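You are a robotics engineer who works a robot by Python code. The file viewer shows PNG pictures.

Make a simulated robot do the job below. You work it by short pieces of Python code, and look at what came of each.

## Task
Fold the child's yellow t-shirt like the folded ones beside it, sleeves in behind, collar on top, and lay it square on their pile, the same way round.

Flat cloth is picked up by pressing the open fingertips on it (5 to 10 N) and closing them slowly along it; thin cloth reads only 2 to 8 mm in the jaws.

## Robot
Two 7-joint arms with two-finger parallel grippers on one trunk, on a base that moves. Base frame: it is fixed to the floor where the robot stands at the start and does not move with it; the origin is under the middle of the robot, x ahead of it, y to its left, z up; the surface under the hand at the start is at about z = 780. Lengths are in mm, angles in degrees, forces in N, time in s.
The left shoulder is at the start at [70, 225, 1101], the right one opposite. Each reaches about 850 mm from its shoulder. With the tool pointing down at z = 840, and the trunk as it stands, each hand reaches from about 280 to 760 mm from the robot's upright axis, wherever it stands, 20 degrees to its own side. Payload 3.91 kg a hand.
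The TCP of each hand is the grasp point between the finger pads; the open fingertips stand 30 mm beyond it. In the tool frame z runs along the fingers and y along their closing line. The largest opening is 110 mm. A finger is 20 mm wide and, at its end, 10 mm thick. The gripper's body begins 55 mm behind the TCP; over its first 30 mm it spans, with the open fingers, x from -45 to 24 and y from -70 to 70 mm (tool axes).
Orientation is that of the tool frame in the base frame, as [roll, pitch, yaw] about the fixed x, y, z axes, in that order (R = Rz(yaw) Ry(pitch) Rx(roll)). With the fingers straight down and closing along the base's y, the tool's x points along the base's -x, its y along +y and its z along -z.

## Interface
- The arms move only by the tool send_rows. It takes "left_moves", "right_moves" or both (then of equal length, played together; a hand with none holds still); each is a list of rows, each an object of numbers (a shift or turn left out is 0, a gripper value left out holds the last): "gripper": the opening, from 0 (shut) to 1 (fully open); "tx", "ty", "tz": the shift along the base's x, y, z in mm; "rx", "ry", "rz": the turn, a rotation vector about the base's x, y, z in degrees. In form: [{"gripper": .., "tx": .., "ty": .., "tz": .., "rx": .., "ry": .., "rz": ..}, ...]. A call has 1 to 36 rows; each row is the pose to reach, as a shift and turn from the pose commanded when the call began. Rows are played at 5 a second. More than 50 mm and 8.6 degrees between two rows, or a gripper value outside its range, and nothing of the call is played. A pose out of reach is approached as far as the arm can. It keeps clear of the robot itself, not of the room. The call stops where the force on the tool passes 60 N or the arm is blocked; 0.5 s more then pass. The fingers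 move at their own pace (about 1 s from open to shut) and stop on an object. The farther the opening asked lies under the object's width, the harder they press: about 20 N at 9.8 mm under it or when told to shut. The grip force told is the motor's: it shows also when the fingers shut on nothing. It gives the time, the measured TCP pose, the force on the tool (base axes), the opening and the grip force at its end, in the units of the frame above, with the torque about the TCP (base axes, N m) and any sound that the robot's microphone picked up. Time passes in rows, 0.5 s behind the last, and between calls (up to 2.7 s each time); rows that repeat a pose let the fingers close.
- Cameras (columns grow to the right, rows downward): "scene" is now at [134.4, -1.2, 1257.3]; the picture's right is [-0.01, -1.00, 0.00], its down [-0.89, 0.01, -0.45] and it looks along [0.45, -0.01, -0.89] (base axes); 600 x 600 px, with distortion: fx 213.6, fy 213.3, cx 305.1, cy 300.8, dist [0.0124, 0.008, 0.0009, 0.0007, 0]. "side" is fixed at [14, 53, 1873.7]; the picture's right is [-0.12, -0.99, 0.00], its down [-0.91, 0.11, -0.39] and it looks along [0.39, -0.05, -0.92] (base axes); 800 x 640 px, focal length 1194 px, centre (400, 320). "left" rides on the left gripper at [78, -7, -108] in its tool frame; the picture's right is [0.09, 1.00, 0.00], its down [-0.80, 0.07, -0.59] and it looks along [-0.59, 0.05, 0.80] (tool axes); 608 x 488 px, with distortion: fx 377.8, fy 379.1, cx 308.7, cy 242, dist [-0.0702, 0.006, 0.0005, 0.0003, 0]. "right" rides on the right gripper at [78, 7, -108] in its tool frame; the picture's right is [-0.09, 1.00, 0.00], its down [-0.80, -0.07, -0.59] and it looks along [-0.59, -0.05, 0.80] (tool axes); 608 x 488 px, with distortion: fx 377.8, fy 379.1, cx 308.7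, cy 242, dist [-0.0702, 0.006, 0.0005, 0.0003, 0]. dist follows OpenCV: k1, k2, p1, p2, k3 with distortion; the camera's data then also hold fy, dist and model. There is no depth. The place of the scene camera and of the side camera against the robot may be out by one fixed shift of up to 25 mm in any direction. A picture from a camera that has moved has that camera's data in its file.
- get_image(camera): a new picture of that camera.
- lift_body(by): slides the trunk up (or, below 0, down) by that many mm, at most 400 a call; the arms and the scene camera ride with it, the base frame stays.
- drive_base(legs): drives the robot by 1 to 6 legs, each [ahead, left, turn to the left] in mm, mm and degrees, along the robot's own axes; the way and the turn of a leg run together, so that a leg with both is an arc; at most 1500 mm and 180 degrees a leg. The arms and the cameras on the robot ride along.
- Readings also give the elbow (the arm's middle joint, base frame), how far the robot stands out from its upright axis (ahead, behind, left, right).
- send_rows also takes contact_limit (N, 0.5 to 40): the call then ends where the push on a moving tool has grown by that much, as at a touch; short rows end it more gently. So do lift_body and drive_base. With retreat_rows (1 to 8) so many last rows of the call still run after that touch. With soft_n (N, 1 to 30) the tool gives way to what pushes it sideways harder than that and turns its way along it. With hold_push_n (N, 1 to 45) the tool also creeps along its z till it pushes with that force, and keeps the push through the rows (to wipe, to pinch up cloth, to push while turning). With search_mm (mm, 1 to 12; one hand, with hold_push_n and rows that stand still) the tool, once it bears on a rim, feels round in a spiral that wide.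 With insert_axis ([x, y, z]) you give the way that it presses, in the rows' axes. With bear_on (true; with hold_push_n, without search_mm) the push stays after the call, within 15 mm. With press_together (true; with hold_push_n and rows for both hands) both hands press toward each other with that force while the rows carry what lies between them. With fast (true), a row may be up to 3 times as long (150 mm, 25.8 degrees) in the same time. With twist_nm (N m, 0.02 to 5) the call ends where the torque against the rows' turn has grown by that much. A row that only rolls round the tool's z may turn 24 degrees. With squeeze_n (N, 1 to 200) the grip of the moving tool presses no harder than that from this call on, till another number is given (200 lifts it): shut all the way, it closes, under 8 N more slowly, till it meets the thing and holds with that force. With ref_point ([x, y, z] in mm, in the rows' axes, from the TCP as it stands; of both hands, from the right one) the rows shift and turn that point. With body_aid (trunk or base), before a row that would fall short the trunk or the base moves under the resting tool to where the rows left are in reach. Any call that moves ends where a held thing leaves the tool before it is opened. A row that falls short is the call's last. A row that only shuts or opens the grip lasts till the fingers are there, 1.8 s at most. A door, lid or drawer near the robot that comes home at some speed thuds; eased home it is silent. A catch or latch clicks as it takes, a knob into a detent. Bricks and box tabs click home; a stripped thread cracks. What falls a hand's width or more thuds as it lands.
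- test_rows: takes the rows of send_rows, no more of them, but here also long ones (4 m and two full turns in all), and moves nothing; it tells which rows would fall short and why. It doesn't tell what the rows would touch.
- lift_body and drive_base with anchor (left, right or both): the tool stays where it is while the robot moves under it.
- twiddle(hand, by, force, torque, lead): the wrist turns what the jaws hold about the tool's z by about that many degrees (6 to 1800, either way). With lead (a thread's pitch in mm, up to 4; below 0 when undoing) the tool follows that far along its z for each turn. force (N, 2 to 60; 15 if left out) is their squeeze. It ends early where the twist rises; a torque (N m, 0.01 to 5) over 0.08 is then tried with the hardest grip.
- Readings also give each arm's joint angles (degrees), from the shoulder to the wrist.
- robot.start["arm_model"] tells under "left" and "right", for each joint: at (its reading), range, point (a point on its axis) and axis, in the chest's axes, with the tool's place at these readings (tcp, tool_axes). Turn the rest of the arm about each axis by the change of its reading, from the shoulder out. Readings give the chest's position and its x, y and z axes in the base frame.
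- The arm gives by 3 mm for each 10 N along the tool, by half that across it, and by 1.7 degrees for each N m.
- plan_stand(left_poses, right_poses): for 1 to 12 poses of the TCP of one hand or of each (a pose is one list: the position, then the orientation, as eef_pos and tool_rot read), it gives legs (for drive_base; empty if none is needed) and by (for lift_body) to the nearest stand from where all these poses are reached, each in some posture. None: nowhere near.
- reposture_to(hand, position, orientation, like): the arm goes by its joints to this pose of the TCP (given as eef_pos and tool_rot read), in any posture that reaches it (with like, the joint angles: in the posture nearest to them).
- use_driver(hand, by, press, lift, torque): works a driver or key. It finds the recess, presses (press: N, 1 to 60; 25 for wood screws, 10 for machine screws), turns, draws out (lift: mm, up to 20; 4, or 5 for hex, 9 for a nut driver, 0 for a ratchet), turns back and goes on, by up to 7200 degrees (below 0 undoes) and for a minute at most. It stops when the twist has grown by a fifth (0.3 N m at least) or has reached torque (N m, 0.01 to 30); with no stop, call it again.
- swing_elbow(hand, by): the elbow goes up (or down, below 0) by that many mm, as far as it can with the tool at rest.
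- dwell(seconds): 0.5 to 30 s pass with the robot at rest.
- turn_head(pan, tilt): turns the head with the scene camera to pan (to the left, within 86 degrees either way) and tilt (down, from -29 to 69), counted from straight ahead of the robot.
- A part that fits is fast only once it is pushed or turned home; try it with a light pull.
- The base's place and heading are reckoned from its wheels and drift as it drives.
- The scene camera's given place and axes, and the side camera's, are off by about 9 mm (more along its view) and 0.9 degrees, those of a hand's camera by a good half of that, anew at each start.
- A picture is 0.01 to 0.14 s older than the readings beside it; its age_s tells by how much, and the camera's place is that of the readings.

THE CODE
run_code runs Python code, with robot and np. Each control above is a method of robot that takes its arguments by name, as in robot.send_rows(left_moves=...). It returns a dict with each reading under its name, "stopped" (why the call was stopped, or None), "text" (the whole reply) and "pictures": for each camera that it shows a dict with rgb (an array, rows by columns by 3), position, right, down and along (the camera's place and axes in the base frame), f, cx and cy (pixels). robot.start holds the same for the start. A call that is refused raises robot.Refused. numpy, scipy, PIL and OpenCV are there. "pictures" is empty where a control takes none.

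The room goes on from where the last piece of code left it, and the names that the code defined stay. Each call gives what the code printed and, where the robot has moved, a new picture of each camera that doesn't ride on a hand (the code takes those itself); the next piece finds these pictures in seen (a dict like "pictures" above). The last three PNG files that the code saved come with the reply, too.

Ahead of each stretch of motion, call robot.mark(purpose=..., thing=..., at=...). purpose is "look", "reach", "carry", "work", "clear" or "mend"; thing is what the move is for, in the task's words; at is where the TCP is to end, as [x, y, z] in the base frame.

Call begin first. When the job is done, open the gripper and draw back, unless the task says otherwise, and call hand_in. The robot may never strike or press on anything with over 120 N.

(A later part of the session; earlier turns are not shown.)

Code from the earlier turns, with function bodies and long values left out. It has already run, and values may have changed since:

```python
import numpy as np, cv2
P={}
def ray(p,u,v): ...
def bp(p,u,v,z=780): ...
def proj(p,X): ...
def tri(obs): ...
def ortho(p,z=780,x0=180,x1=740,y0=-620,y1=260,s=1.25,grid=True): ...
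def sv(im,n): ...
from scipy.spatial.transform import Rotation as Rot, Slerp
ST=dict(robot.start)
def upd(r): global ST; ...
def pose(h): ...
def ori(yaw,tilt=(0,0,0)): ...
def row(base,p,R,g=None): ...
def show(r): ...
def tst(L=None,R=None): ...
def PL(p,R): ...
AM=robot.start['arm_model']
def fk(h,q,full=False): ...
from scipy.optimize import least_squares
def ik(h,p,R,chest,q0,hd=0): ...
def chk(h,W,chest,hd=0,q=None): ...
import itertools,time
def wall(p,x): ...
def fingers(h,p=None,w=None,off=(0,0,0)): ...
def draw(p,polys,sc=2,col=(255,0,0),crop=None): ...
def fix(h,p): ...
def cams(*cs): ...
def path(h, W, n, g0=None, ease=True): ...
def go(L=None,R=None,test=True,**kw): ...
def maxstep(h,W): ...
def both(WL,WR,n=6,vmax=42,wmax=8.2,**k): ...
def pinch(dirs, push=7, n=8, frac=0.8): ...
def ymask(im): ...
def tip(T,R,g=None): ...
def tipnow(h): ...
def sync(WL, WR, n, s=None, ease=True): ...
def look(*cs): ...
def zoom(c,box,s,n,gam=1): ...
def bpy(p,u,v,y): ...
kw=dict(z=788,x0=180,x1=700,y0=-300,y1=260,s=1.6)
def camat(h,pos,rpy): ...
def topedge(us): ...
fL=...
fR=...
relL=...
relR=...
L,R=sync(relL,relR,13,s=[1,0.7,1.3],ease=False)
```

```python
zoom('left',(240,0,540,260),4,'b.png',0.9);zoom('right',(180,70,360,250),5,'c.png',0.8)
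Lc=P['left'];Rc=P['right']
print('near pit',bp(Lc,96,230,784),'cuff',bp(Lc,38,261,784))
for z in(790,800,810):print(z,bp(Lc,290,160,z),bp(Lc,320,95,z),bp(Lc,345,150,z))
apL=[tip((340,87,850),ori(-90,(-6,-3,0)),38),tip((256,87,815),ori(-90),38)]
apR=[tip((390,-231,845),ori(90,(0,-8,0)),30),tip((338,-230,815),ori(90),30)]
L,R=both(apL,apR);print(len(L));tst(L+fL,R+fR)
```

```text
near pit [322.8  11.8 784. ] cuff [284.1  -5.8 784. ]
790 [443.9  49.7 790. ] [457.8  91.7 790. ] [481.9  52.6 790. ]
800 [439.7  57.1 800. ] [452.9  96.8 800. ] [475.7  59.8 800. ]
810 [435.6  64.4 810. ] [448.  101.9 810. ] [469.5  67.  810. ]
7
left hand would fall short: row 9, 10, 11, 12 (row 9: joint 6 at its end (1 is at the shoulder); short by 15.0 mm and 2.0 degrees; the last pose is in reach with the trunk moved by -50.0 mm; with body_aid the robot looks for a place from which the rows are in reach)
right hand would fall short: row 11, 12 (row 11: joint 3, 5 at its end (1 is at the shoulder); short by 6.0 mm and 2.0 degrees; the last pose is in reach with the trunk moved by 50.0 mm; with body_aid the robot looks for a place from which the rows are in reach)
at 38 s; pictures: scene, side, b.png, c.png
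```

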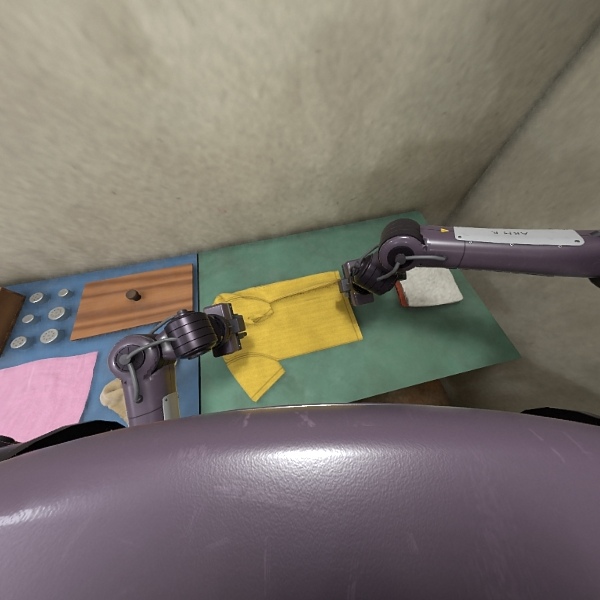

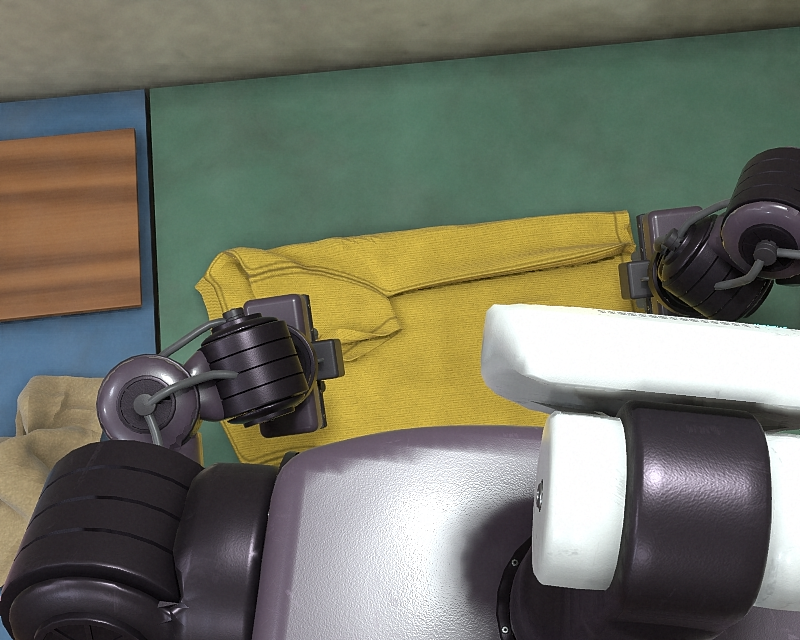

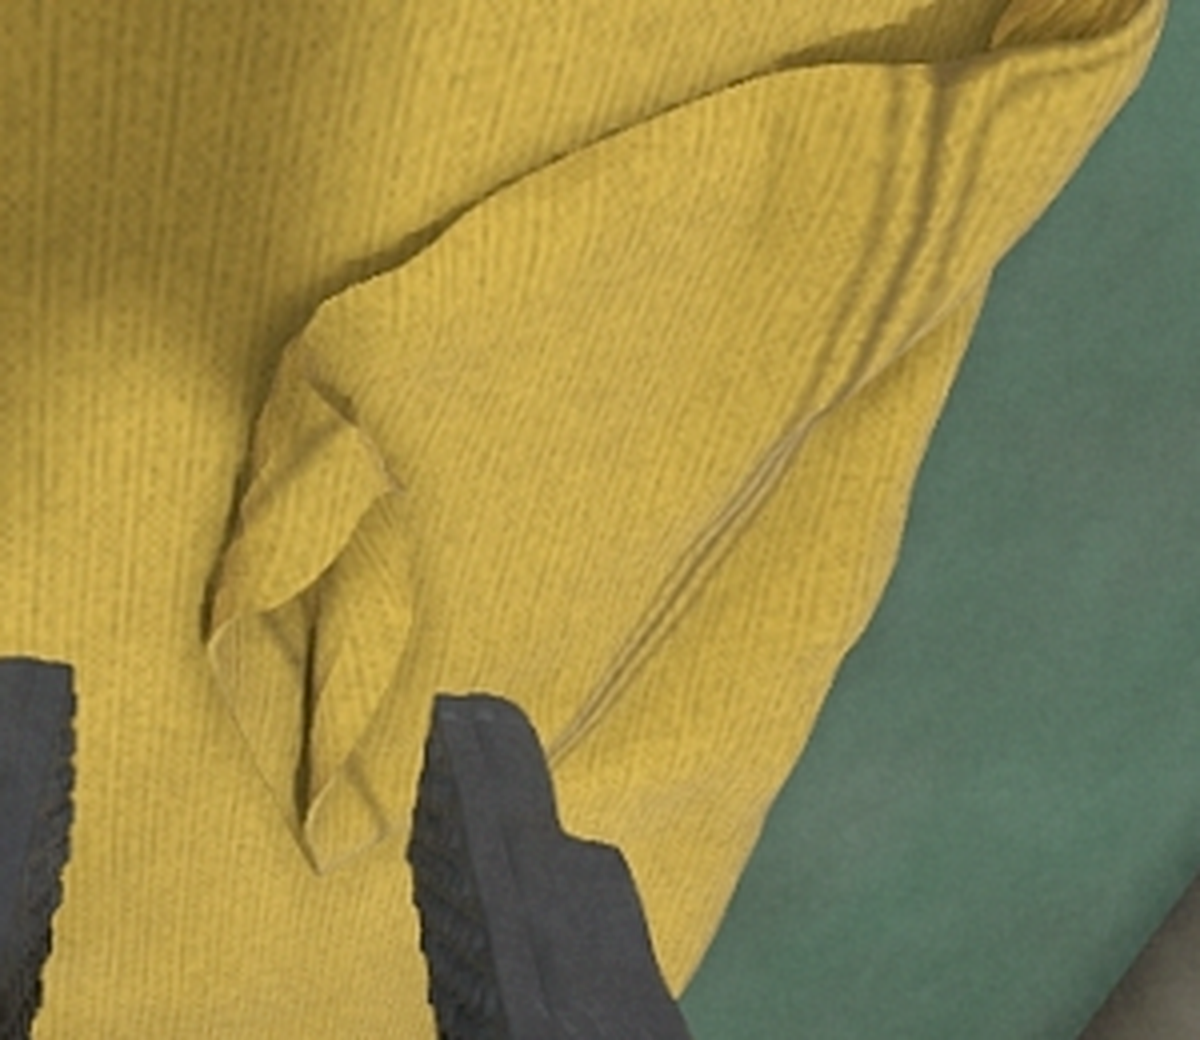

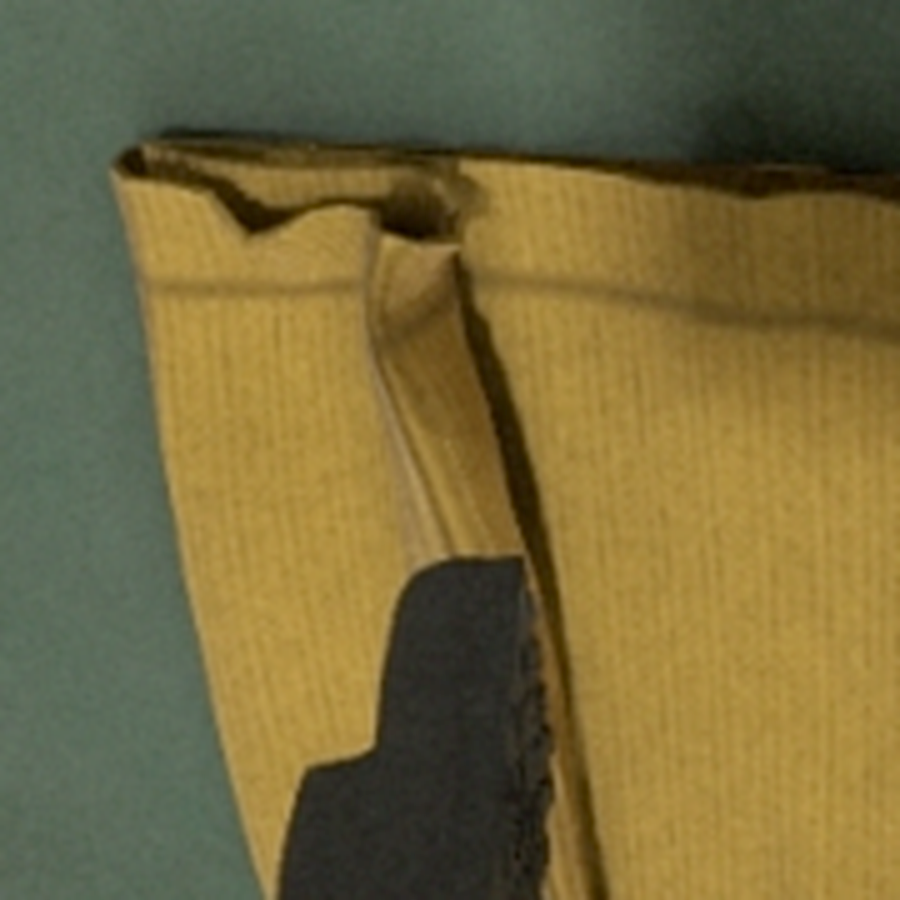

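```python
ch=np.array(ST['chest position']);hd=ST['robot x, y, heading'][2]
tg=tip((503,68,865),ori(-90))
q1,e=ik('left',tg[0],tg[1],ch,np.array([100,30,-135,110,-55,0,75.]),hd);print(q1,e)
q0=np.array(ST['left_joint angles'])
Rz=Rot.from_euler('z',hd,degrees=True)
for t in np.linspace(0,1,9):
    p,Rm,pts,_=fk('left',q0+(q1-q0)*t,True);print(round(t,2),Rz.apply(p)+ch,Rz.apply(Rm[:,2]),Rz.apply(pts[3])+ch)
# self-motion at a few poses: which elbow angles are feasible
def manifold(h,p,R):
    rng=np.random.default_rng(0);lo,hi=np.array(AM[h]['range']).T;out=[]
    for i in range(60):
        q,e=ik(h,p,R,ch,rng.uniform(lo,hi),hd)
        if e<1:out.append(q)
    return sorted(out,key=lambda q:q[0])
for q in manifold('left',*pose('left'))[::2]:print(q,Rz.apply(fk('left',q,True)[2][3])+ch)
```

```text
[ 106.3   36.3 -131.6  108.6  -56.     3.1   80. ] 0.00022305649694588458
0.0 [407.5  91.9 889.7] [ 0.4 -0.2 -0.9] [ 42.7 182.8 981.5]
0.12 [451.8 -53.5 975.7] [ 0.5 -0.5 -0.7] [129.3 186.2 960.2]
0.25 [ 423.  -164.1 1046.4] [ 0.3 -0.8 -0.6] [216.6 189.7 964.8]
0.38 [ 360.9 -226.9 1065. ] [ 0.1 -0.8 -0.5] [297.1 195.3 993.6]
0.5 [ 312.9 -239.4 1029.4] [-0.  -0.8 -0.6] [ 364.3  204.7 1042.5]
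0.62 [ 309.9 -206.6  965.4] [-0.1 -0.6 -0.8] [ 413.5  219.2 1106.3]
0.75 [ 355.2 -137.   908.1] [-0.1 -0.4 -0.9] [ 441.2  239.3 1178.4]
0.88 [429.1 -41.6 882.6] [-0.  -0.2 -1. ] [ 446.4  264.9 1251.4]
1.0 [503.  68. 895.] [-0. -0. -1.] [ 429.9  295.2 1317.9]
[-63.  142.4  20.1 138.6 -23.7 -40.   83.3] [ 412.5  310.8 1353.4]
[-62.4 144.   19.2 138.6 -22.7 -39.9  84.1] [ 414.2  303.9 1357.8]
[-62.4 144.   19.1 138.6 -22.6 -39.9  84.1] [ 414.2  303.9 1357.8]
[-37.7  -2.5  -8.1 138.8  14.5 -77.3 -89.5] [  -9.1  200.6 1009.7]
[ -24.7   -2.8  -20.6  135.2   81.   -77.8 -146. ] [ 48.1 183.  979.4]
[ -6.6  51.9 -20.  136.  -71.7 -57.   42.7] [ 201.9  410.  1068.1]
[  6.8  62.3 -36.5 136.5 -64.5 -53.3  49.3] [ 243.5  430.1 1112.5]
[ 39.6  70.  -72.6 137.1 -55.5 -49.2  57.1] [ 293.3  435.4 1170.5]
[ 42.4  70.1 -75.6 137.2 -55.  -49.   57.6] [ 296.4  435.  1174.4]
[ 64.5  69.8 -99.4 137.5 -50.4 -47.2  61.4] [ 320.   429.2 1204.4]
[  77.2   68.  -113.   137.6  -47.4  -46.1   64. ] [ 334.4  422.7 1223.6]
[  81.7   67.  -117.8  137.7  -46.2  -45.7   65. ] [ 340.1  419.5 1231.4]
[ 104.8   55.6 -144.   138.2  -36.4  -42.8   73.1] [ 379.6  382.6 1290.3]
[ 104.8   55.6 -144.   138.2  -36.4  -42.8   73.1] [ 379.6  382.6 1290.3]
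at 38 s; pictures: none, as the robot has not moved
```

```python
fL=[tip((256,87,782),ori(-90)),tip((330,90,845),ori(-90,(0,12,0))),tip((450,90,845),ori(-90,(0,25,0))),tip((520,85,802),ori(-90,(0,30,0))),tip((550,85,825),ori(-90,(0,25,0)))]
def rough(h,W):
    a={h+'_moves':[row(pose(h),*w) for w in W]};t=robot.test_rows(**a)['text'];return t
for x,lx,ly in itertools.product([470,505],[-25,-15,0,10],[-30,-15,0]):
    W=[tip((x,72,845),ori(-90,(lx,ly,0))),tip((503,68,800),ori(-90,(0,-5,0))),tip((425,68,799),ori(-90,(0,-5,0))),tip((340,87,840),ori(-90)),tip((256,87,815),ori(-90))]
    L,_=both(W,None);print(x,lx,ly,len(L),rough('left',L+fL)[:130])
```

```text
470 -25 -30 26 every row is in reach
470 -25 -15 23 left hand would fall short: row 1, 2, 3, 4, 5, 6, 7, 8, 9, 10, 11, 12, 13, 14, 15, 16, 17, 18, 19, 20, 21, 22, 23, 24, 25, 26, 27,
470 -25 0 27 left hand would fall short: row 1, 2, 3, 4, 5, 6, 7, 8, 9, 10, 11, 12, 13, 14, 15, 16, 17, 18, 19, 20, 21, 22, 23, 24, 25, 26, 27,
470 -15 -30 22 left hand would fall short: row 24, 25, 26, 27 (row 24: joint 6 at its end (1 is at the shoulder); short by 6.0 mm and 1.0 degrees
470 -15 -15 17 left hand would fall short: row 1, 2, 3, 4, 5, 6, 7, 8, 9, 10, 11, 12, 13, 14, 15, 16, 17, 18, 19, 20, 21, 22 (row 1: the arm woul
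470 -15 0 20 left hand would fall short: row 16, 22, 23, 24, 25 (row 16: the arm would meet the robot's body; short by 7.0 mm and 0.0 degrees; 
470 0 -30 22 left hand would fall short: row 24, 25, 26, 27 (row 24: joint 6 at its end (1 is at the shoulder); short by 5.0 mm and 1.0 degrees
470 0 -15 15 left hand would fall short: row 17, 18, 19, 20 (row 17: joint 6 at its end (1 is at the shoulder); short by 5.0 mm and 1.0 degrees
470 0 0 16 left hand would fall short: row 18, 19, 20, 21 (row 18: joint 6 at its end (1 is at the shoulder); short by 5.0 mm and 1.0 degrees
470 10 -30 25 left hand would fall short: row 27, 28, 29, 30 (row 27: joint 6 at its end (1 is at the shoulder); short by 5.0 mm and 1.0 degrees
470 10 -15 18 left hand would fall short: row 20, 21, 22, 23 (row 20: joint 6 at its end (1 is at the shoulder); short by 5.0 mm and 1.0 degrees
470 10 0 18 left hand would fall short: row 20, 21, 22, 23 (row 20: joint 6 at its end (1 is at the shoulder); short by 5.0 mm and 1.0 degrees
505 -25 -30 28 left hand would fall short: row 11, 12, 13, 14, 15, 16, 17, 18, 19, 20, 21, 22, 23, 24, 25, 26, 27, 28, 29, 30, 31, 32, 33 (row 11
505 -25 -15 25 left hand would fall short: row 1, 2, 3, 4, 5, 6, 7, 8, 9, 10, 11, 12, 13, 14, 15, 16, 17, 18, 19, 20, 21, 22, 23, 24, 25, 26, 27,
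505 -25 0 27 left hand would fall short: row 1, 2, 3, 4, 5, 6, 7, 8, 9, 10, 11, 12, 13, 14, 15, 16, 17, 18, 19, 20, 21, 22, 23, 24, 25, 26, 27,
505 -15 -30 25 left hand would fall short: row 27, 28, 29, 30 (row 27: joint 6 at its end (1 is at the shoulder); short by 6.0 mm and 1.0 degrees
505 -15 -15 23 left hand would fall short: row 2, 20, 25, 26, 27, 28 (row 2: the arm would meet the robot's body; short by 15.0 mm and 1.0 degree
505 -15 0 17 left hand would fall short: row 14, 19, 20, 21, 22 (row 14: the arm would meet the robot's body; short by 16.0 mm and 0.0 degrees;
505 0 -30 25 left hand would fall short: row 27, 28, 29, 30 (row 27: joint 6 at its end (1 is at the shoulder); short by 5.0 mm and 1.0 degrees
505 0 -15 17 left hand would fall short: row 19, 20, 21, 22 (row 19: joint 6 at its end (1 is at the shoulder); short by 5.0 mm and 1.0 degrees
505 0 0 16 left hand would fall short: row 18, 19, 20, 21 (row 18: joint 6 at its end (1 is at the shoulder); short by 5.0 mm and 1.0 degrees
505 10 -30 25 left hand would fall short: row 27, 28, 29, 30 (row 27: joint 6 at its end (1 is at the shoulder); short by 5.0 mm and 1.0 degrees
505 10 -15 18 left hand would fall short: row 20, 21, 22, 23 (row 20: joint 6 at its end (1 is at the shoulder); short by 5.0 mm and 1.0 degrees
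505 10 0 16 left hand would fall short: row 18, 19, 20, 21 (row 18: joint 6 at its end (1 is at the shoulder); short by 5.0 mm and 1.0 degrees
at 38 s; pictures: scene, side
```

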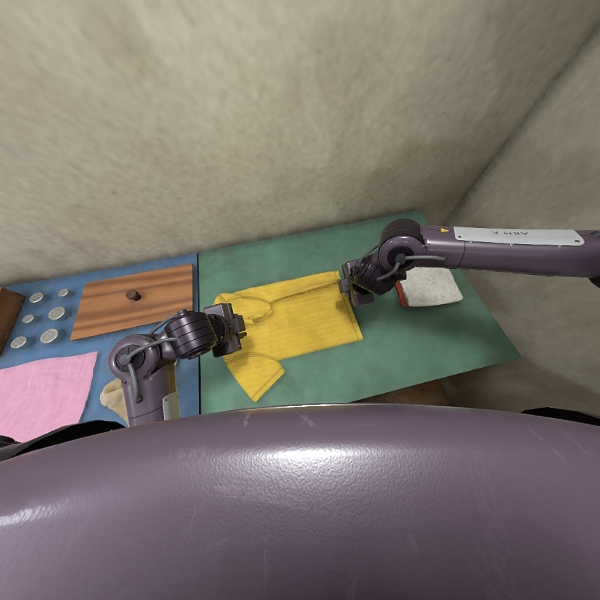

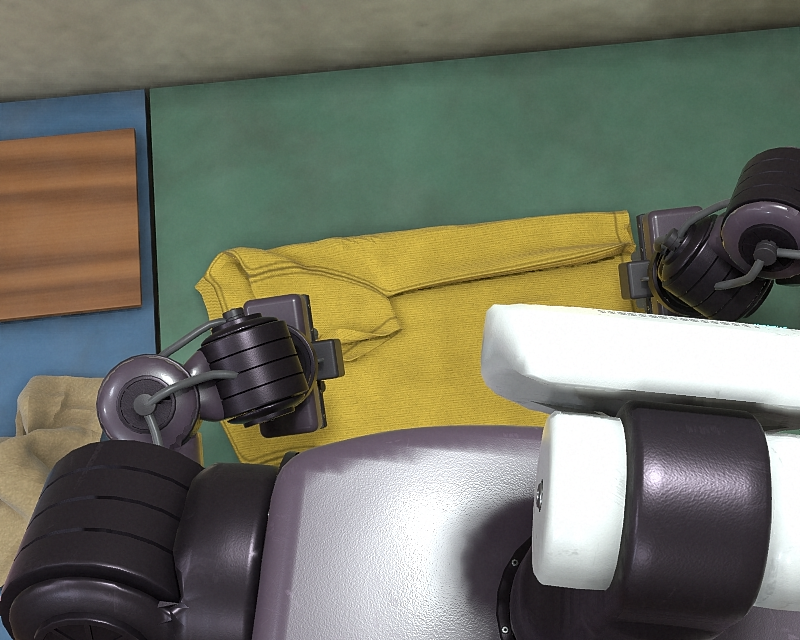

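```python
def ikc(h,p,R,q0,ez=None,free=False):
    lo,hi=np.array(AM[h]['range']).T
    if free: lo=lo-[0,0,0,0,100,0,200];hi=hi+[0,0,0,0,100,0,200]
    pc=Rz.inv().apply(np.array(p,float)-ch);Rc=(Rz.inv()*R).as_matrix()
    def f(q):
        a,b,pts,_=fk(h,q,True);r=np.r_[a-pc,Rot.from_matrix(b@Rc.T).as_rotvec(degrees=True)*4,(q-q0)*0.01]
        return r if ez is None else np.r_[r,(q[1]-ez)*1]
    s=least_squares(f,np.clip(q0,lo+1.1,hi-1.1),bounds=(lo+1,hi-1));return s.x,np.linalg.norm(s.fun[:6])
for T_,lx,ly in [((420,85,860),-10,-22),((440,80,850),-10,-32),((460,75,845),-15,-32),((460,75,845),-20,-28),((460,75,845),-25,-30),((470,75,840),-10,-40),((470,75,840),-15,-40),((490,70,830),-15,-38)]:
    w=tip(T_,ori(-90,(lx,ly,0)));q=q0.copy();j5=[]
    for j2 in range(-5,50,5):
        q,e=ikc('left',w[0],w[1],q,j2,True);j5.append(round(q[4]))
    print(T_,lx,ly,j5,q,round(e,1))
```

```text
(420, 85, 860) -10 -22 [-97, -103, -100, -97, -94, -91, -88, -85, -83, -80, -77] [-10.5  45.  -13.9 135.4 -76.6 -59.4  39.5] 0.0
(440, 80, 850) -10 -32 [14, 13, 11, 9, 7, 5, 3, 1, -2, -4, -7] [-30.2  45.  -18.5 136.2  -6.6 -62.2 -23.5] 0.0
(460, 75, 845) -15 -32 [-19, -20, -21, -22, -22, -23, -23, -23, -22, -22, -21] [-27.5  45.  -13.3 132.6 -21.4 -54.6 -11.1] 0.0
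(460, 75, 845) -20 -28 [-56, -55, -54, -53, -51, -50, -48, -46, -43, -41, -39] [-25.9  45.   -6.7 130.9 -38.9 -47.    2.7] 0.0
(460, 75, 845) -25 -30 [-60, -58, -55, -52, -50, -47, -44, -41, -38, -35, -32] [-32.   45.   -3.5 130.5 -32.2 -38.9  -3.2] 0.0
(470, 75, 840) -10 -40 [11, 13, 14, 15, 17, 18, 19, 20, 21, 21, 22] [-24.7  45.  -31.7 130.6  21.9 -54.7 -44.4] 0.0
(470, 75, 840) -15 -40 [-7, -6, -4, -3, -1, 1, 2, 4, 6, 7, 9] [-30.4  45.  -22.7 130.8   9.  -48.4 -34.8] 0.0
(490, 70, 830) -15 -38 [-9, -8, -8, -7, -6, -6, -5, -4, -3, -2, -1] [-23.7  45.  -22.8 126.9  -1.1 -50.2 -26. ] 0.0
at 38 s; pictures: none, as the robot has not moved
```

```python
robot.mark(purpose='reach',thing="yellow t-shirt: curled sleeve tip and hem edge",at=[470,78,866])
L,R=both([tip((485,72,842),ori(-90,(-13,-32,0)),36)],[tip((562,-226,835),ori(90,(0,-10,0)),26)],n=5)
r=go(L,R)
if r:
    print(ST['left_joint angles'],ST['left_elbow'])
    r=upd(robot.swing_elbow(hand='left',by=1270-ST['left_elbow'][2]));print(r['text'])
look()
zoom('side',(180,140,660,380),2.5,'b.png')
```

```text
stopped None
time_s 39.7
left_eef_pos [469.9, 77.7, 866.4]
left_tool_rot [147.6, 12.7, 86.4]
left_ft_force [-2.4, 2.5, 2.2]
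left_width 36.3
left_gripper_force 0.0
right_eef_pos [556.8, -225.3, 864.8]
right_tool_rot [-170.0, 0.0, -90.1]
right_ft_force [0.3, 0.9, 2.2]
right_width 25.0
right_gripper_force 0.1
robot x, y, heading [44.3, -21.8, -11.7]
chest position [47.9, -24.1, 1260.1]
[-24.2, 35.0, -10.6, 129.2, -25.4, -58.6, -17.9] [110.0, 365.0, 1026.0]
time_s: 42.8
left_eef_pos: [470.3, 77.8, 867.2]
left_tool_rot: [147.5, 12.6, 86.1]
left_ft_force: [-0.8, 1.5, 1.4]
left_moment: [-0.09, 0.02, 0.01]
left_width: 36.3
left_gripper_force: 0.1
left_joint angles: [76.3, 66.8, -120.8, 129.7, -18.1, -49.5, 40.6]
left_elbow: [338.0, 419.0, 1218.0]
left hand out of reach, approached as far as the arm can: row 1
right_eef_pos: [556.9, -225.4, 864.5]
right_tool_rot: [-170.0, 0.0, -90.1]
right_ft_force: [-0.4, -0.5, 2.5]
right_moment: [0.02, 0.02, -0.08]
right_width: 25.0
right_gripper_force: 0.1
right_joint angles: [76.3, 25.5, -94.8, 80.1, -69.4, -17.1, 40.4]
right_elbow: [309.0, -423.0, 1192.0]
trunk travel left (down, up): [-755.0, 185.0]
robot x, y, heading: [44.4, -21.8, -11.7]
stands out: [590.0, 260.0, 570.0, 400.0]
chest position: [49.0, -24.3, 1259.7]
chest axes: [[0.979, -0.2036, -0.0042], [0.2036, 0.9791, -0.0006], [0.0042, -0.0003, 1.0]]
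head pan, tilt: [-0.8, 63.1]
at 43 s; pictures: scene, side, a.png, b.png
```

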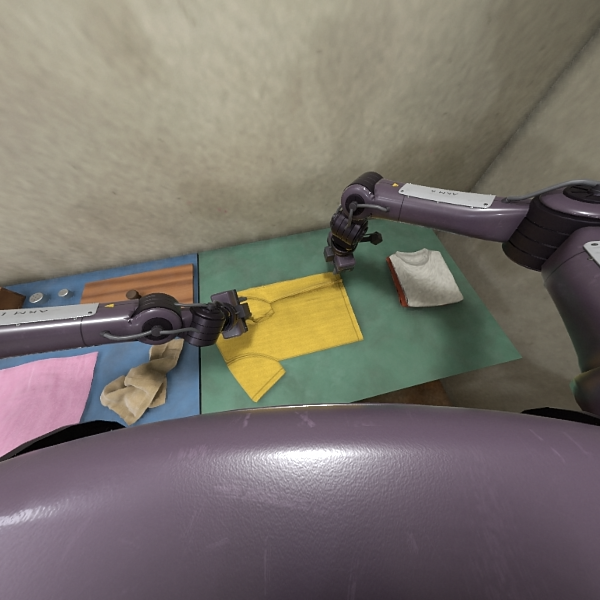

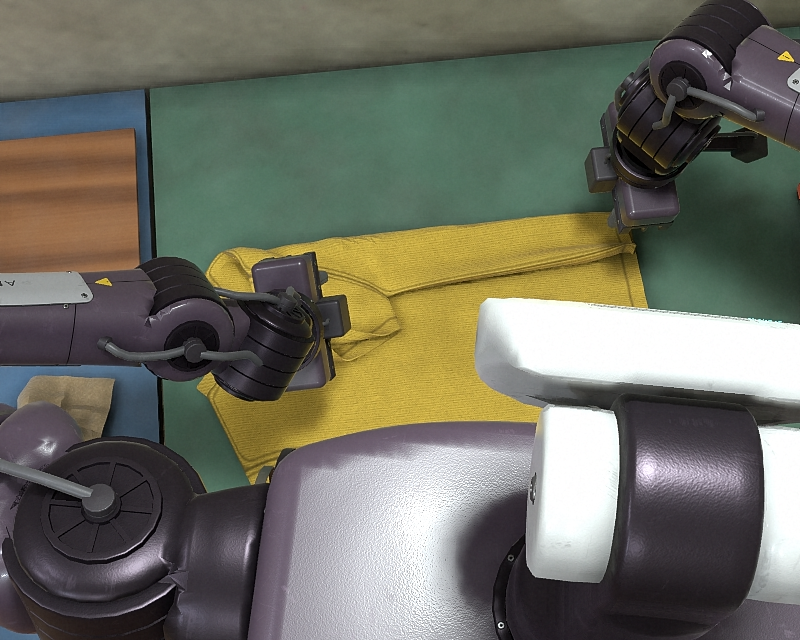

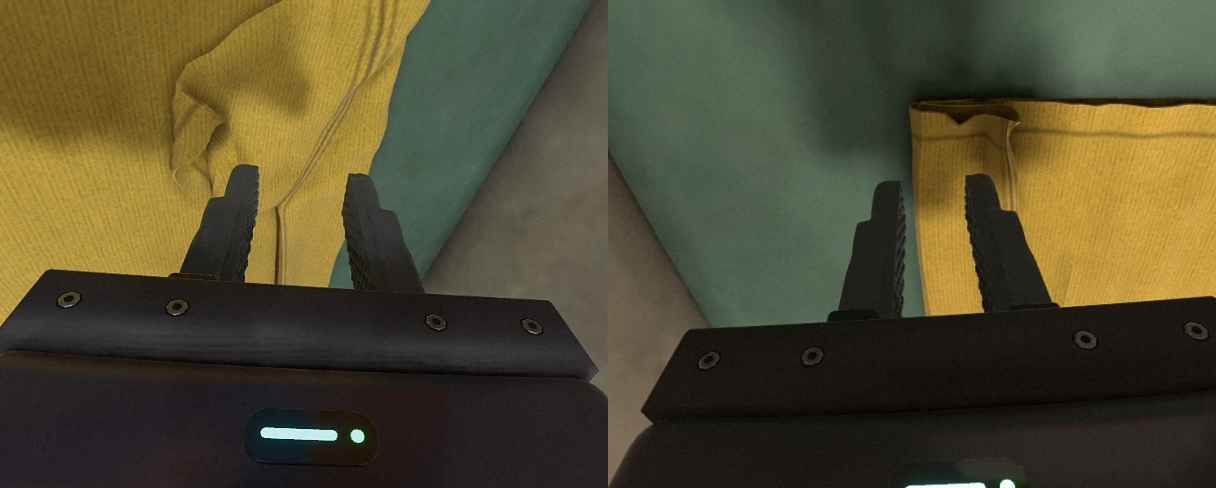

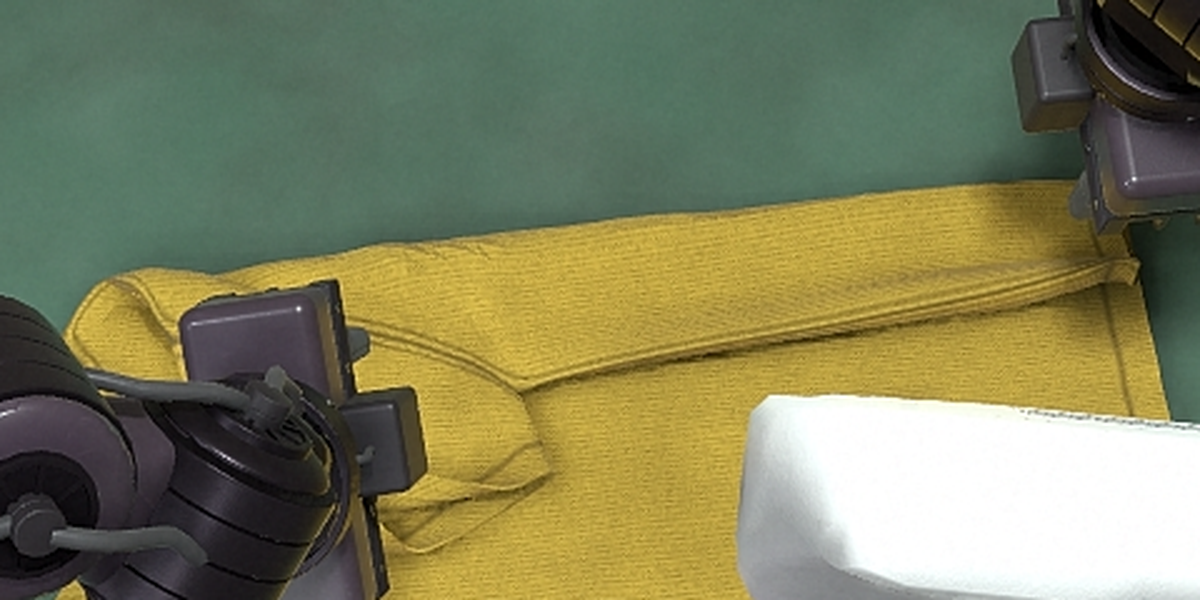

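```python
L2=P['left'];R2=P['right']
zoom('left',(140,0,440,260),4,'b.png',0.9);zoom('right',(280,70,460,250),5,'c.png',0.8)
print('hook tip',tri([(Lc,340,122),(L2,224,117)]),'cuff far',tri([(Lc,292,160),(L2,171,168)]),'top',tri([(Lc,321,75),(L2,190,62)]))
print('hem curl',tri([(Rc,271,119),(R2,412,121)]),'notch',tri([(Rc,229,117),(R2,352,123)]),'fold',tri([(Rc,203,104),(R2,302,106)]))
```

```text
hook tip [476.8  71.4 783.8] cuff far [449.   43.4 779. ] top [464.8  96.1 772.7]
hem curl [ 526.4 -242.2  796.2] notch [ 553.3 -242.8  798.8] fold [ 577.8 -247.9  790.1]
at 43 s; pictures: b.png, c.png
```

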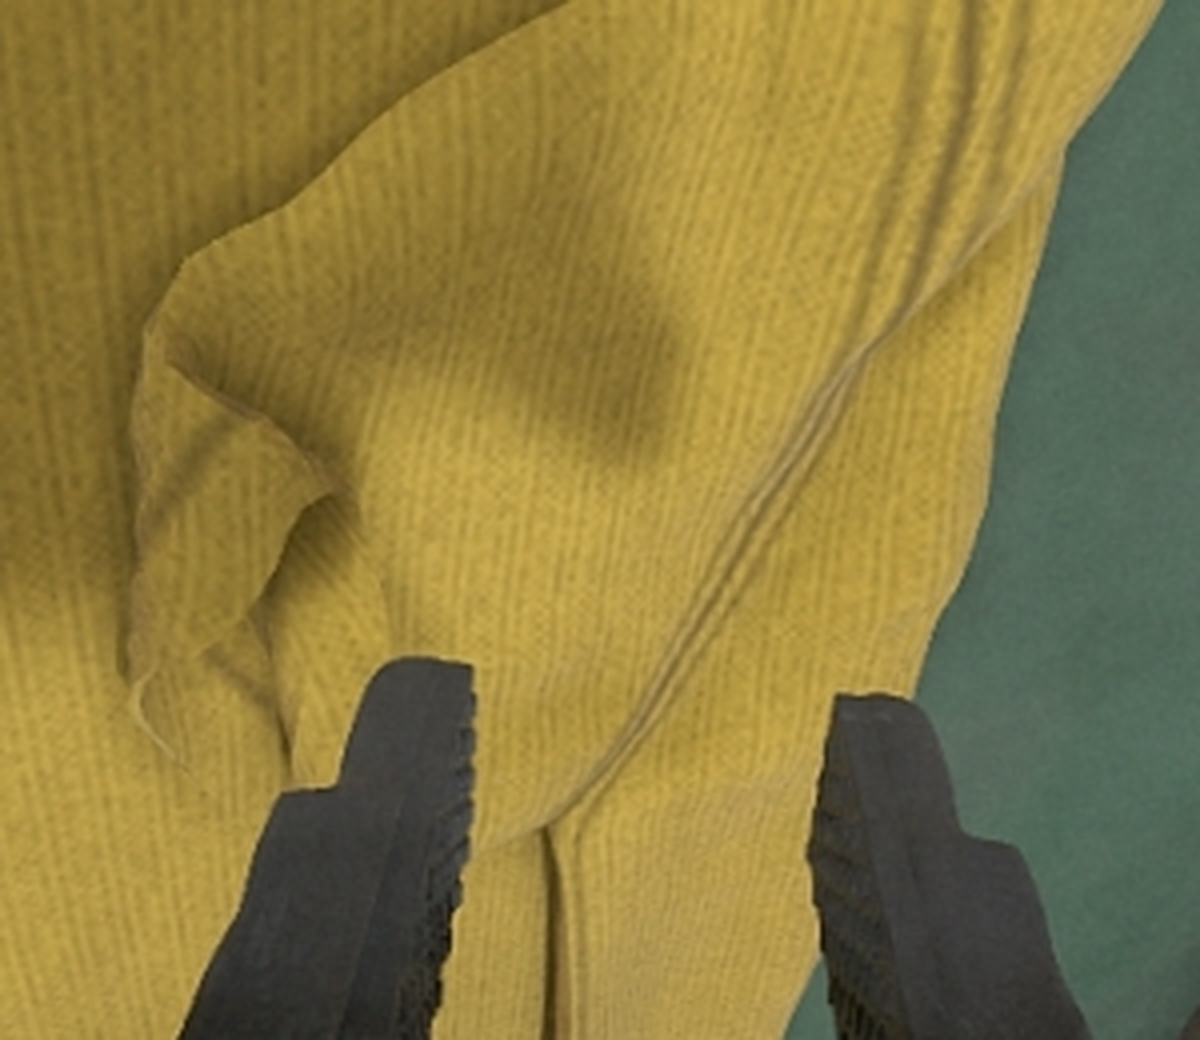

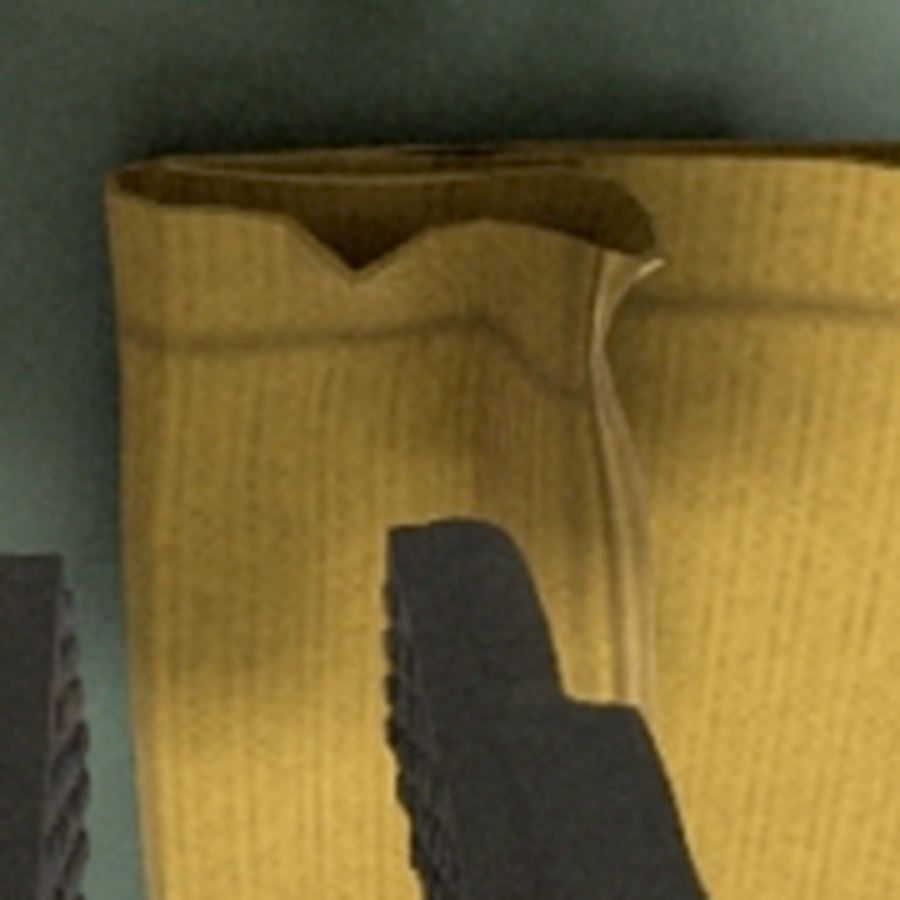

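```python
robot.mark(purpose='work',thing="yellow t-shirt: smooth the curled sleeve tip and hem edge",at=[425,72,825])
WL=[tip((510,73,815),ori(-90,(-3,-10,0)),30),tip((508,73,796),ori(-90,(0,-3,0)),26),tip((468,73,795),ori(-90),26),tip((425,73,795),ori(-90),26)]
WR=[tip((567,-226,810),ori(90,(0,-3,0)),26),tip((563,-226,794),ori(90),26),tip((530,-226,793),ori(90),26),tip((495,-226,793),ori(90),26)]
L,R=sync(WL,WR,14,s=[1.2,0.7,1,1],ease=False)
L=[(w[0],w[1],max(26,36-4*(i+1))) for i,w in enumerate(L)];R=[(w[0],w[1]) for w in R]
print(maxstep('left',L),maxstep('right',R))
r=go(L,R)
if r:
    robot.mark(purpose='reach',thing="yellow t-shirt: near sleeve tip and near hem corner",at=[252,87,812])
    L,R=both([tip((380,78,825),ori(-90),30),tip((300,85,832),ori(-90),34),tip((254,87,815),ori(-90),34)],[tip((450,-227,820),ori(90),30),tip((380,-230,828),ori(90),30),tip((338,-230,815),ori(90),30)])
    R=[(w[0],w[1],30) for w in R];L=[(w[0],w[1],34) for w in L]
    go(L,R)
look();zoom('side',(180,140,660,380),2.5,'b.png');sv(ortho(P['scene'],**kw),'c.png');print(ST['left_joint angles'],ST['right_joint angles'])
```

```text
(np.float64(13.9815491122086), np.float64(6.9168681437404755)) (np.float64(11.465217442585498), np.float64(1.8334444504627105))
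stopped None
time_s 46.1
left_eef_pos [423.5, 73.2, 824.1]
left_tool_rot [-179.8, 0.0, 89.9]
left_ft_force [0.3, 1.2, 2.9]
left_width 26.1
left_gripper_force 0.1
right_eef_pos [494.6, -226.2, 822.4]
right_tool_rot [-179.9, 0.1, -90.0]
right_ft_force [-0.7, 1.4, 1.1]
right_width 25.0
right_gripper_force 0.0
robot x, y, heading [44.4, -21.8, -11.7]
chest position [48.7, -24.5, 1259.8]
stopped None
time_s 47.9
left_eef_pos [254.6, 87.3, 845.3]
left_tool_rot [179.7, 0.1, 89.9]
left_ft_force [0.0, 1.5, 3.3]
left_width 34.3
left_gripper_force 0.1
right_eef_pos [337.8, -230.2, 845.5]
right_tool_rot [180.0, 0.1, -90.0]
right_ft_force [0.8, -0.7, 1.4]
right_width 29.6
right_gripper_force 0.0
robot x, y, heading [44.4, -21.8, -11.7]
chest position [47.8, -24.6, 1259.2]
[71.0, 43.0, -118.5, 139.3, -71.7, -40.7, 104.9] [78.5, 42.1, -109.5, 119.5, -69.7, -20.8, 63.4]
at 48 s; pictures: scene, side, a.png, b.png, c.png
```

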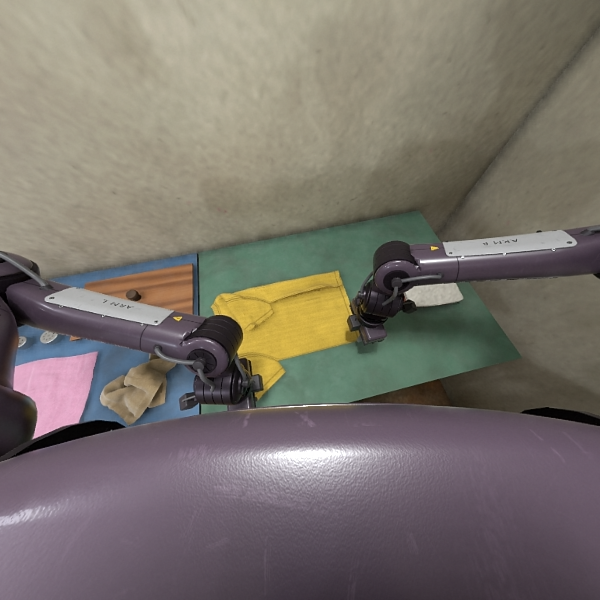

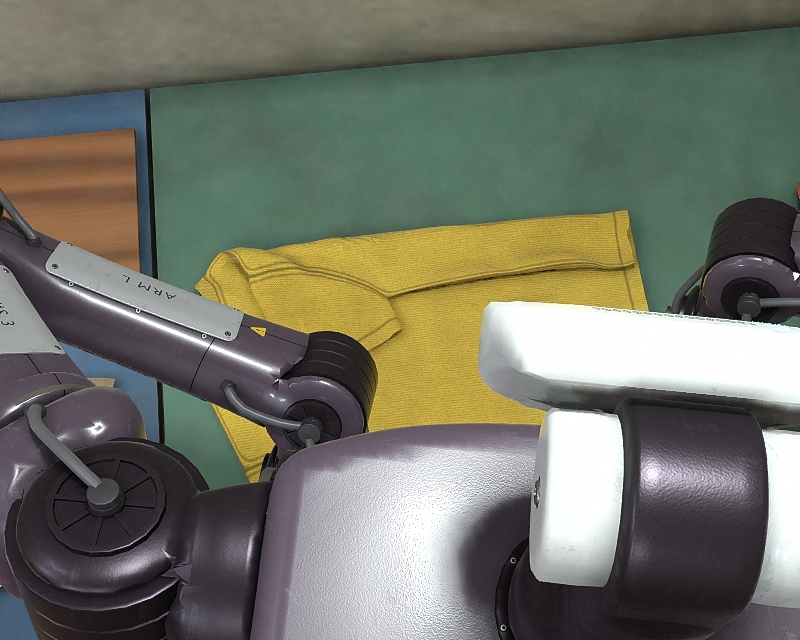

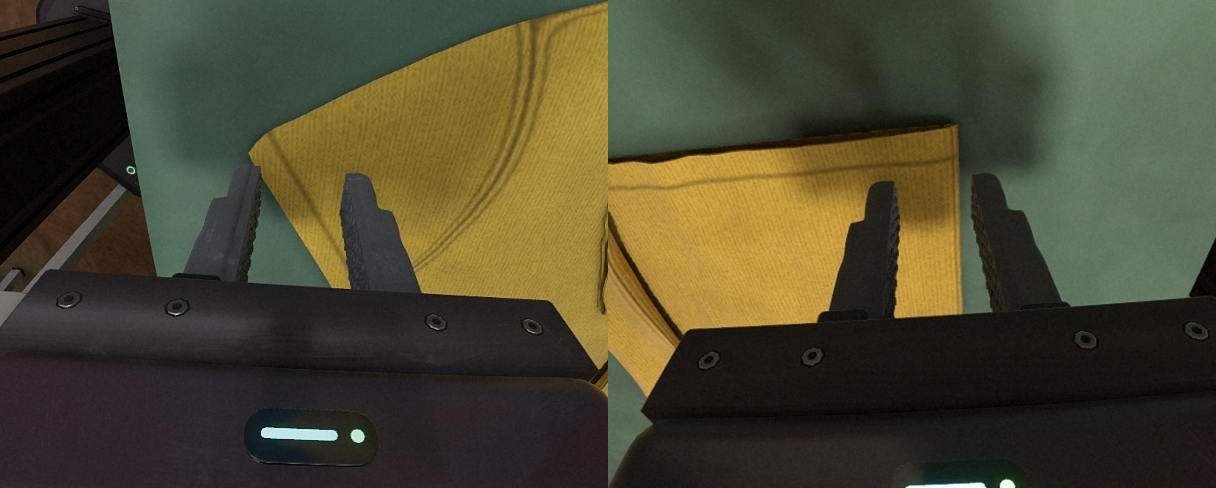

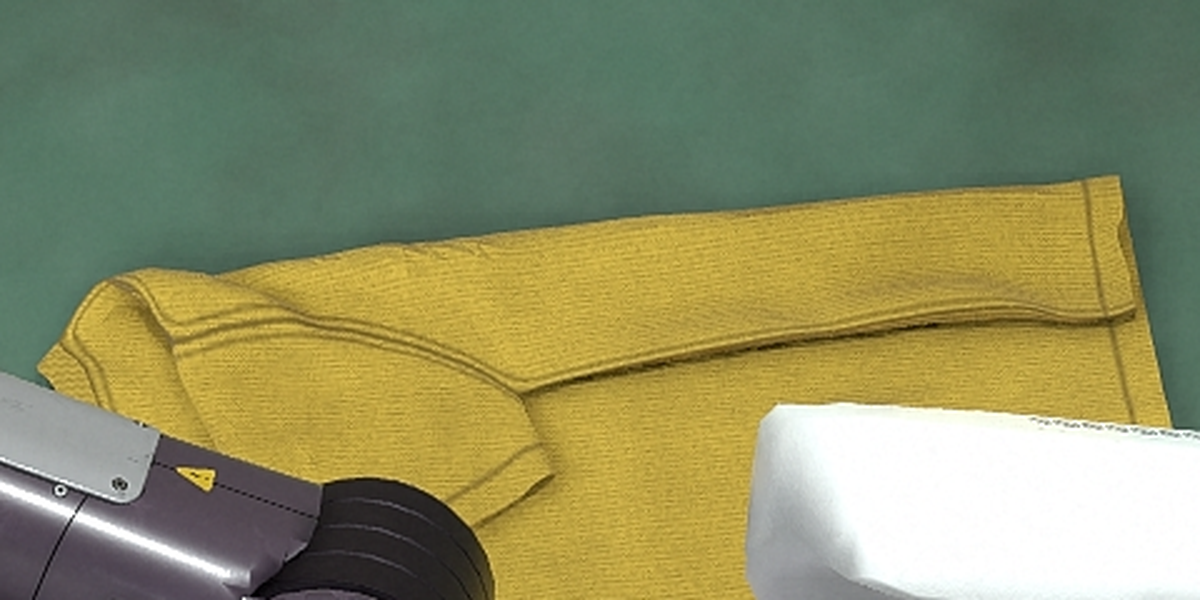

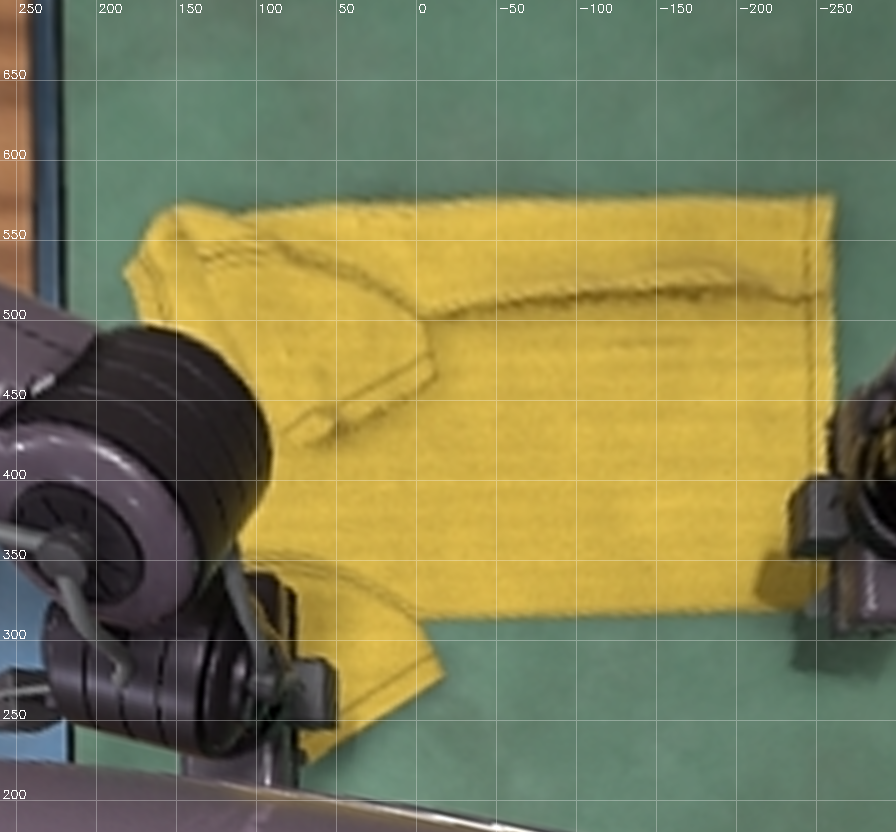

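```python
L=P['left'];R=P['right']
print('tip',bp(L,248,152,783),bp(L,270,128,783),'seam',bp(L,524,21,783),'table edge',bp(L,137,170,780))
print('hem',bp(R,349,124,783),bp(R,354,310,783),bp(R,3,160,783))
sv(ortho(L,783,180,360,0,180,5),'a.png');sv(ortho(R,783,280,440,-290,-130,5),'b.png')
```

```text
tip [229.2  88.1 783. ] [239.6 100.9 783. ] seam [342.4 156.8 783. ] table edge [171.3  72.6 780. ]
hem [ 324.3 -248.3  783. ] [ 324.4 -127.8  783. ] [ 496.1 -248.3  783. ]
at 48 s; pictures: a.png, b.png
```

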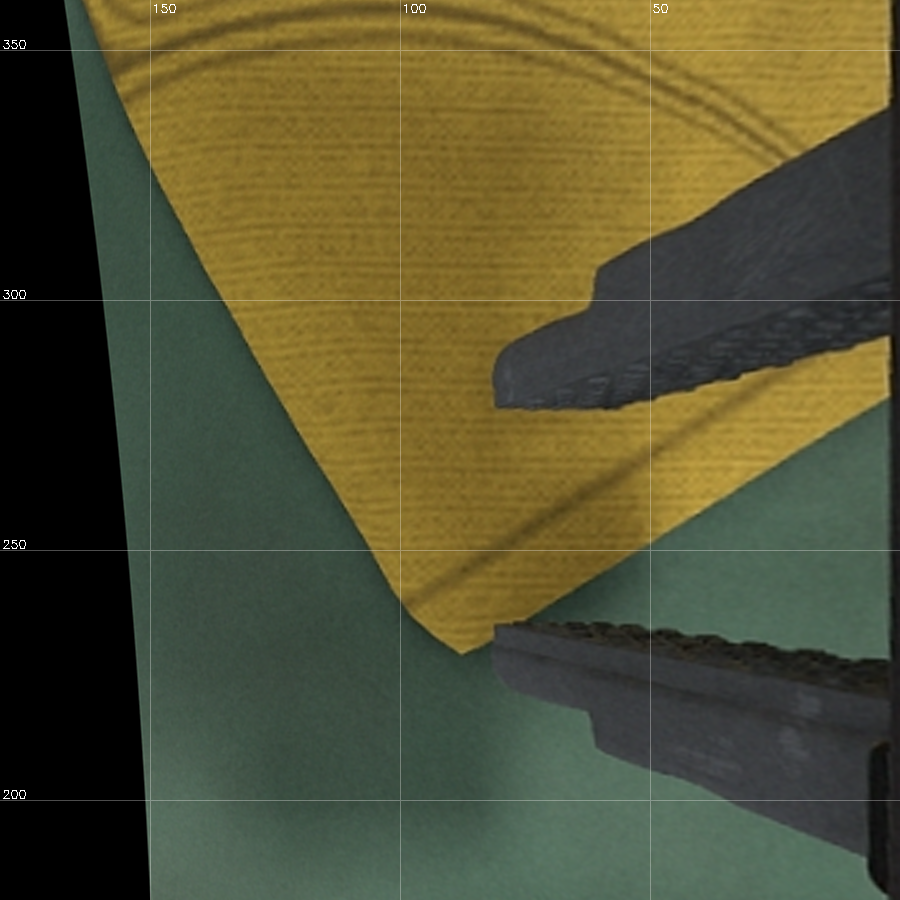

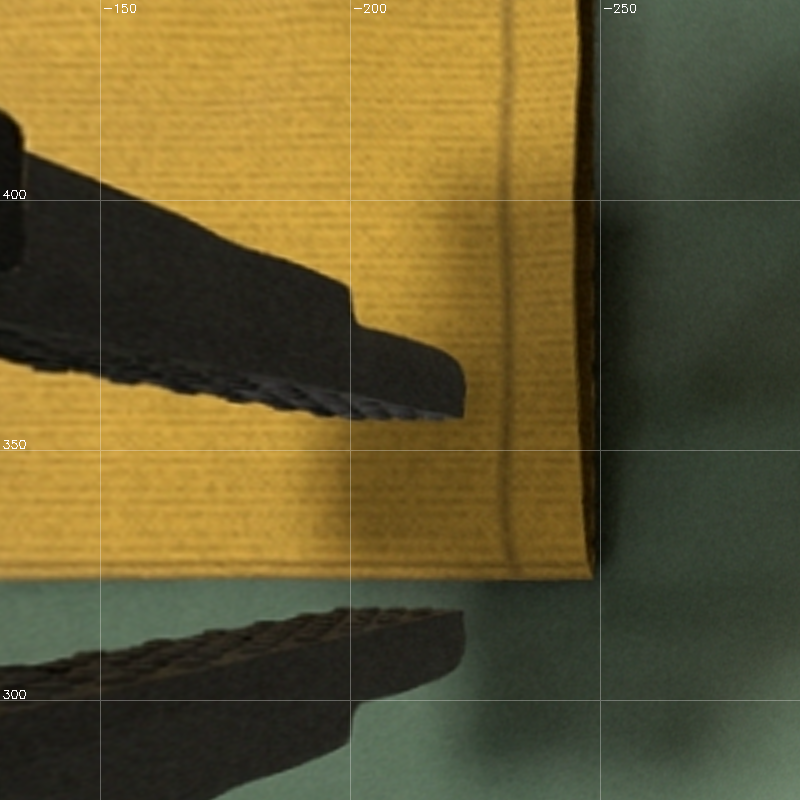

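```python
L=[((253.5,86.5,832),ori(-90)),((253,86,822),ori(-90))]+[((253,86,z),ori(-90)) for z in(818,814,810,806)]
R=[((340.5,-230,832),ori(90)),((341.5,-230,822),ori(90))]+[((341.5,-230,z),ori(90)) for z in(818,814,810,806)]
r=go(L,R,contact_limit=6)
def pinch(dirs,push=7,n=6,frac=1.05,last=12):
    a={}
    for h,d in dirs.items():
        w=ST[h+'_width'];d=np.array(d,float);rows=[]
        gs=[w,w]+list(np.linspace(w,last,n)[1:])+[0,0,0,0]
        for i,g in enumerate(gs):
            s=d*(w-max(g,5))/2*frac
            rw=dict(tx=float(s[0]),ty=float(s[1]),tz=0.)
            if i>=2: rw['gripper']=float(g/110)
            rows.append(rw)
        a[h+'_moves']=rows
    r=upd(robot.send_rows(**a,hold_push_n=push));show(r);return r
if r and r['stopped'] and abs(r['left_eef_pos'][2]-813)<3:
    cams('left','right');sv(np.hstack([P['left']['rgb'],P['right']['rgb']]),'b.png')
    pinch({'left':(1,0),'right':(1,0)},n=5)
look();sv(ortho(P['scene'],**kw),'c.png')
```

```text
stopped stopped in row 6 (left hand): the force on the tool changed by as much as was asked; the commanded pose now lies on the row's line, as far along as the tool got
time_s 50.2
left_eef_pos [252.5, 85.1, 812.6]
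left_tool_rot [-179.8, -0.3, 90.2]
left_ft_force [0.7, -0.1, 5.1]
left_width 34.3
left_gripper_force 0.2
right_eef_pos [341.6, -229.7, 813.5]
right_tool_rot [180.0, 0.1, -90.0]
right_ft_force [-0.7, -0.2, 0.7]
right_width 29.6
right_gripper_force 0.1
robot x, y, heading [44.4, -21.8, -11.7]
chest position [47.3, -24.8, 1259.1]
stopped None
time_s 52.8
left_eef_pos [268.1, 84.7, 812.7]
left_tool_rot [179.9, -0.5, 90.1]
left_ft_force [-3.8, 2.1, 3.7]
left_width 4.7
left_gripper_force 6.0
right_eef_pos [354.3, -229.8, 813.0]
right_tool_rot [-179.8, -0.1, -90.0]
right_ft_force [-1.0, -0.4, 7.2]
right_width 4.3
right_gripper_force 5.0
robot x, y, heading [44.4, -21.8, -11.7]
chest position [46.7, -24.5, 1259.2]
at 53 s; pictures: scene, side, b.png, a.png, c.png
```

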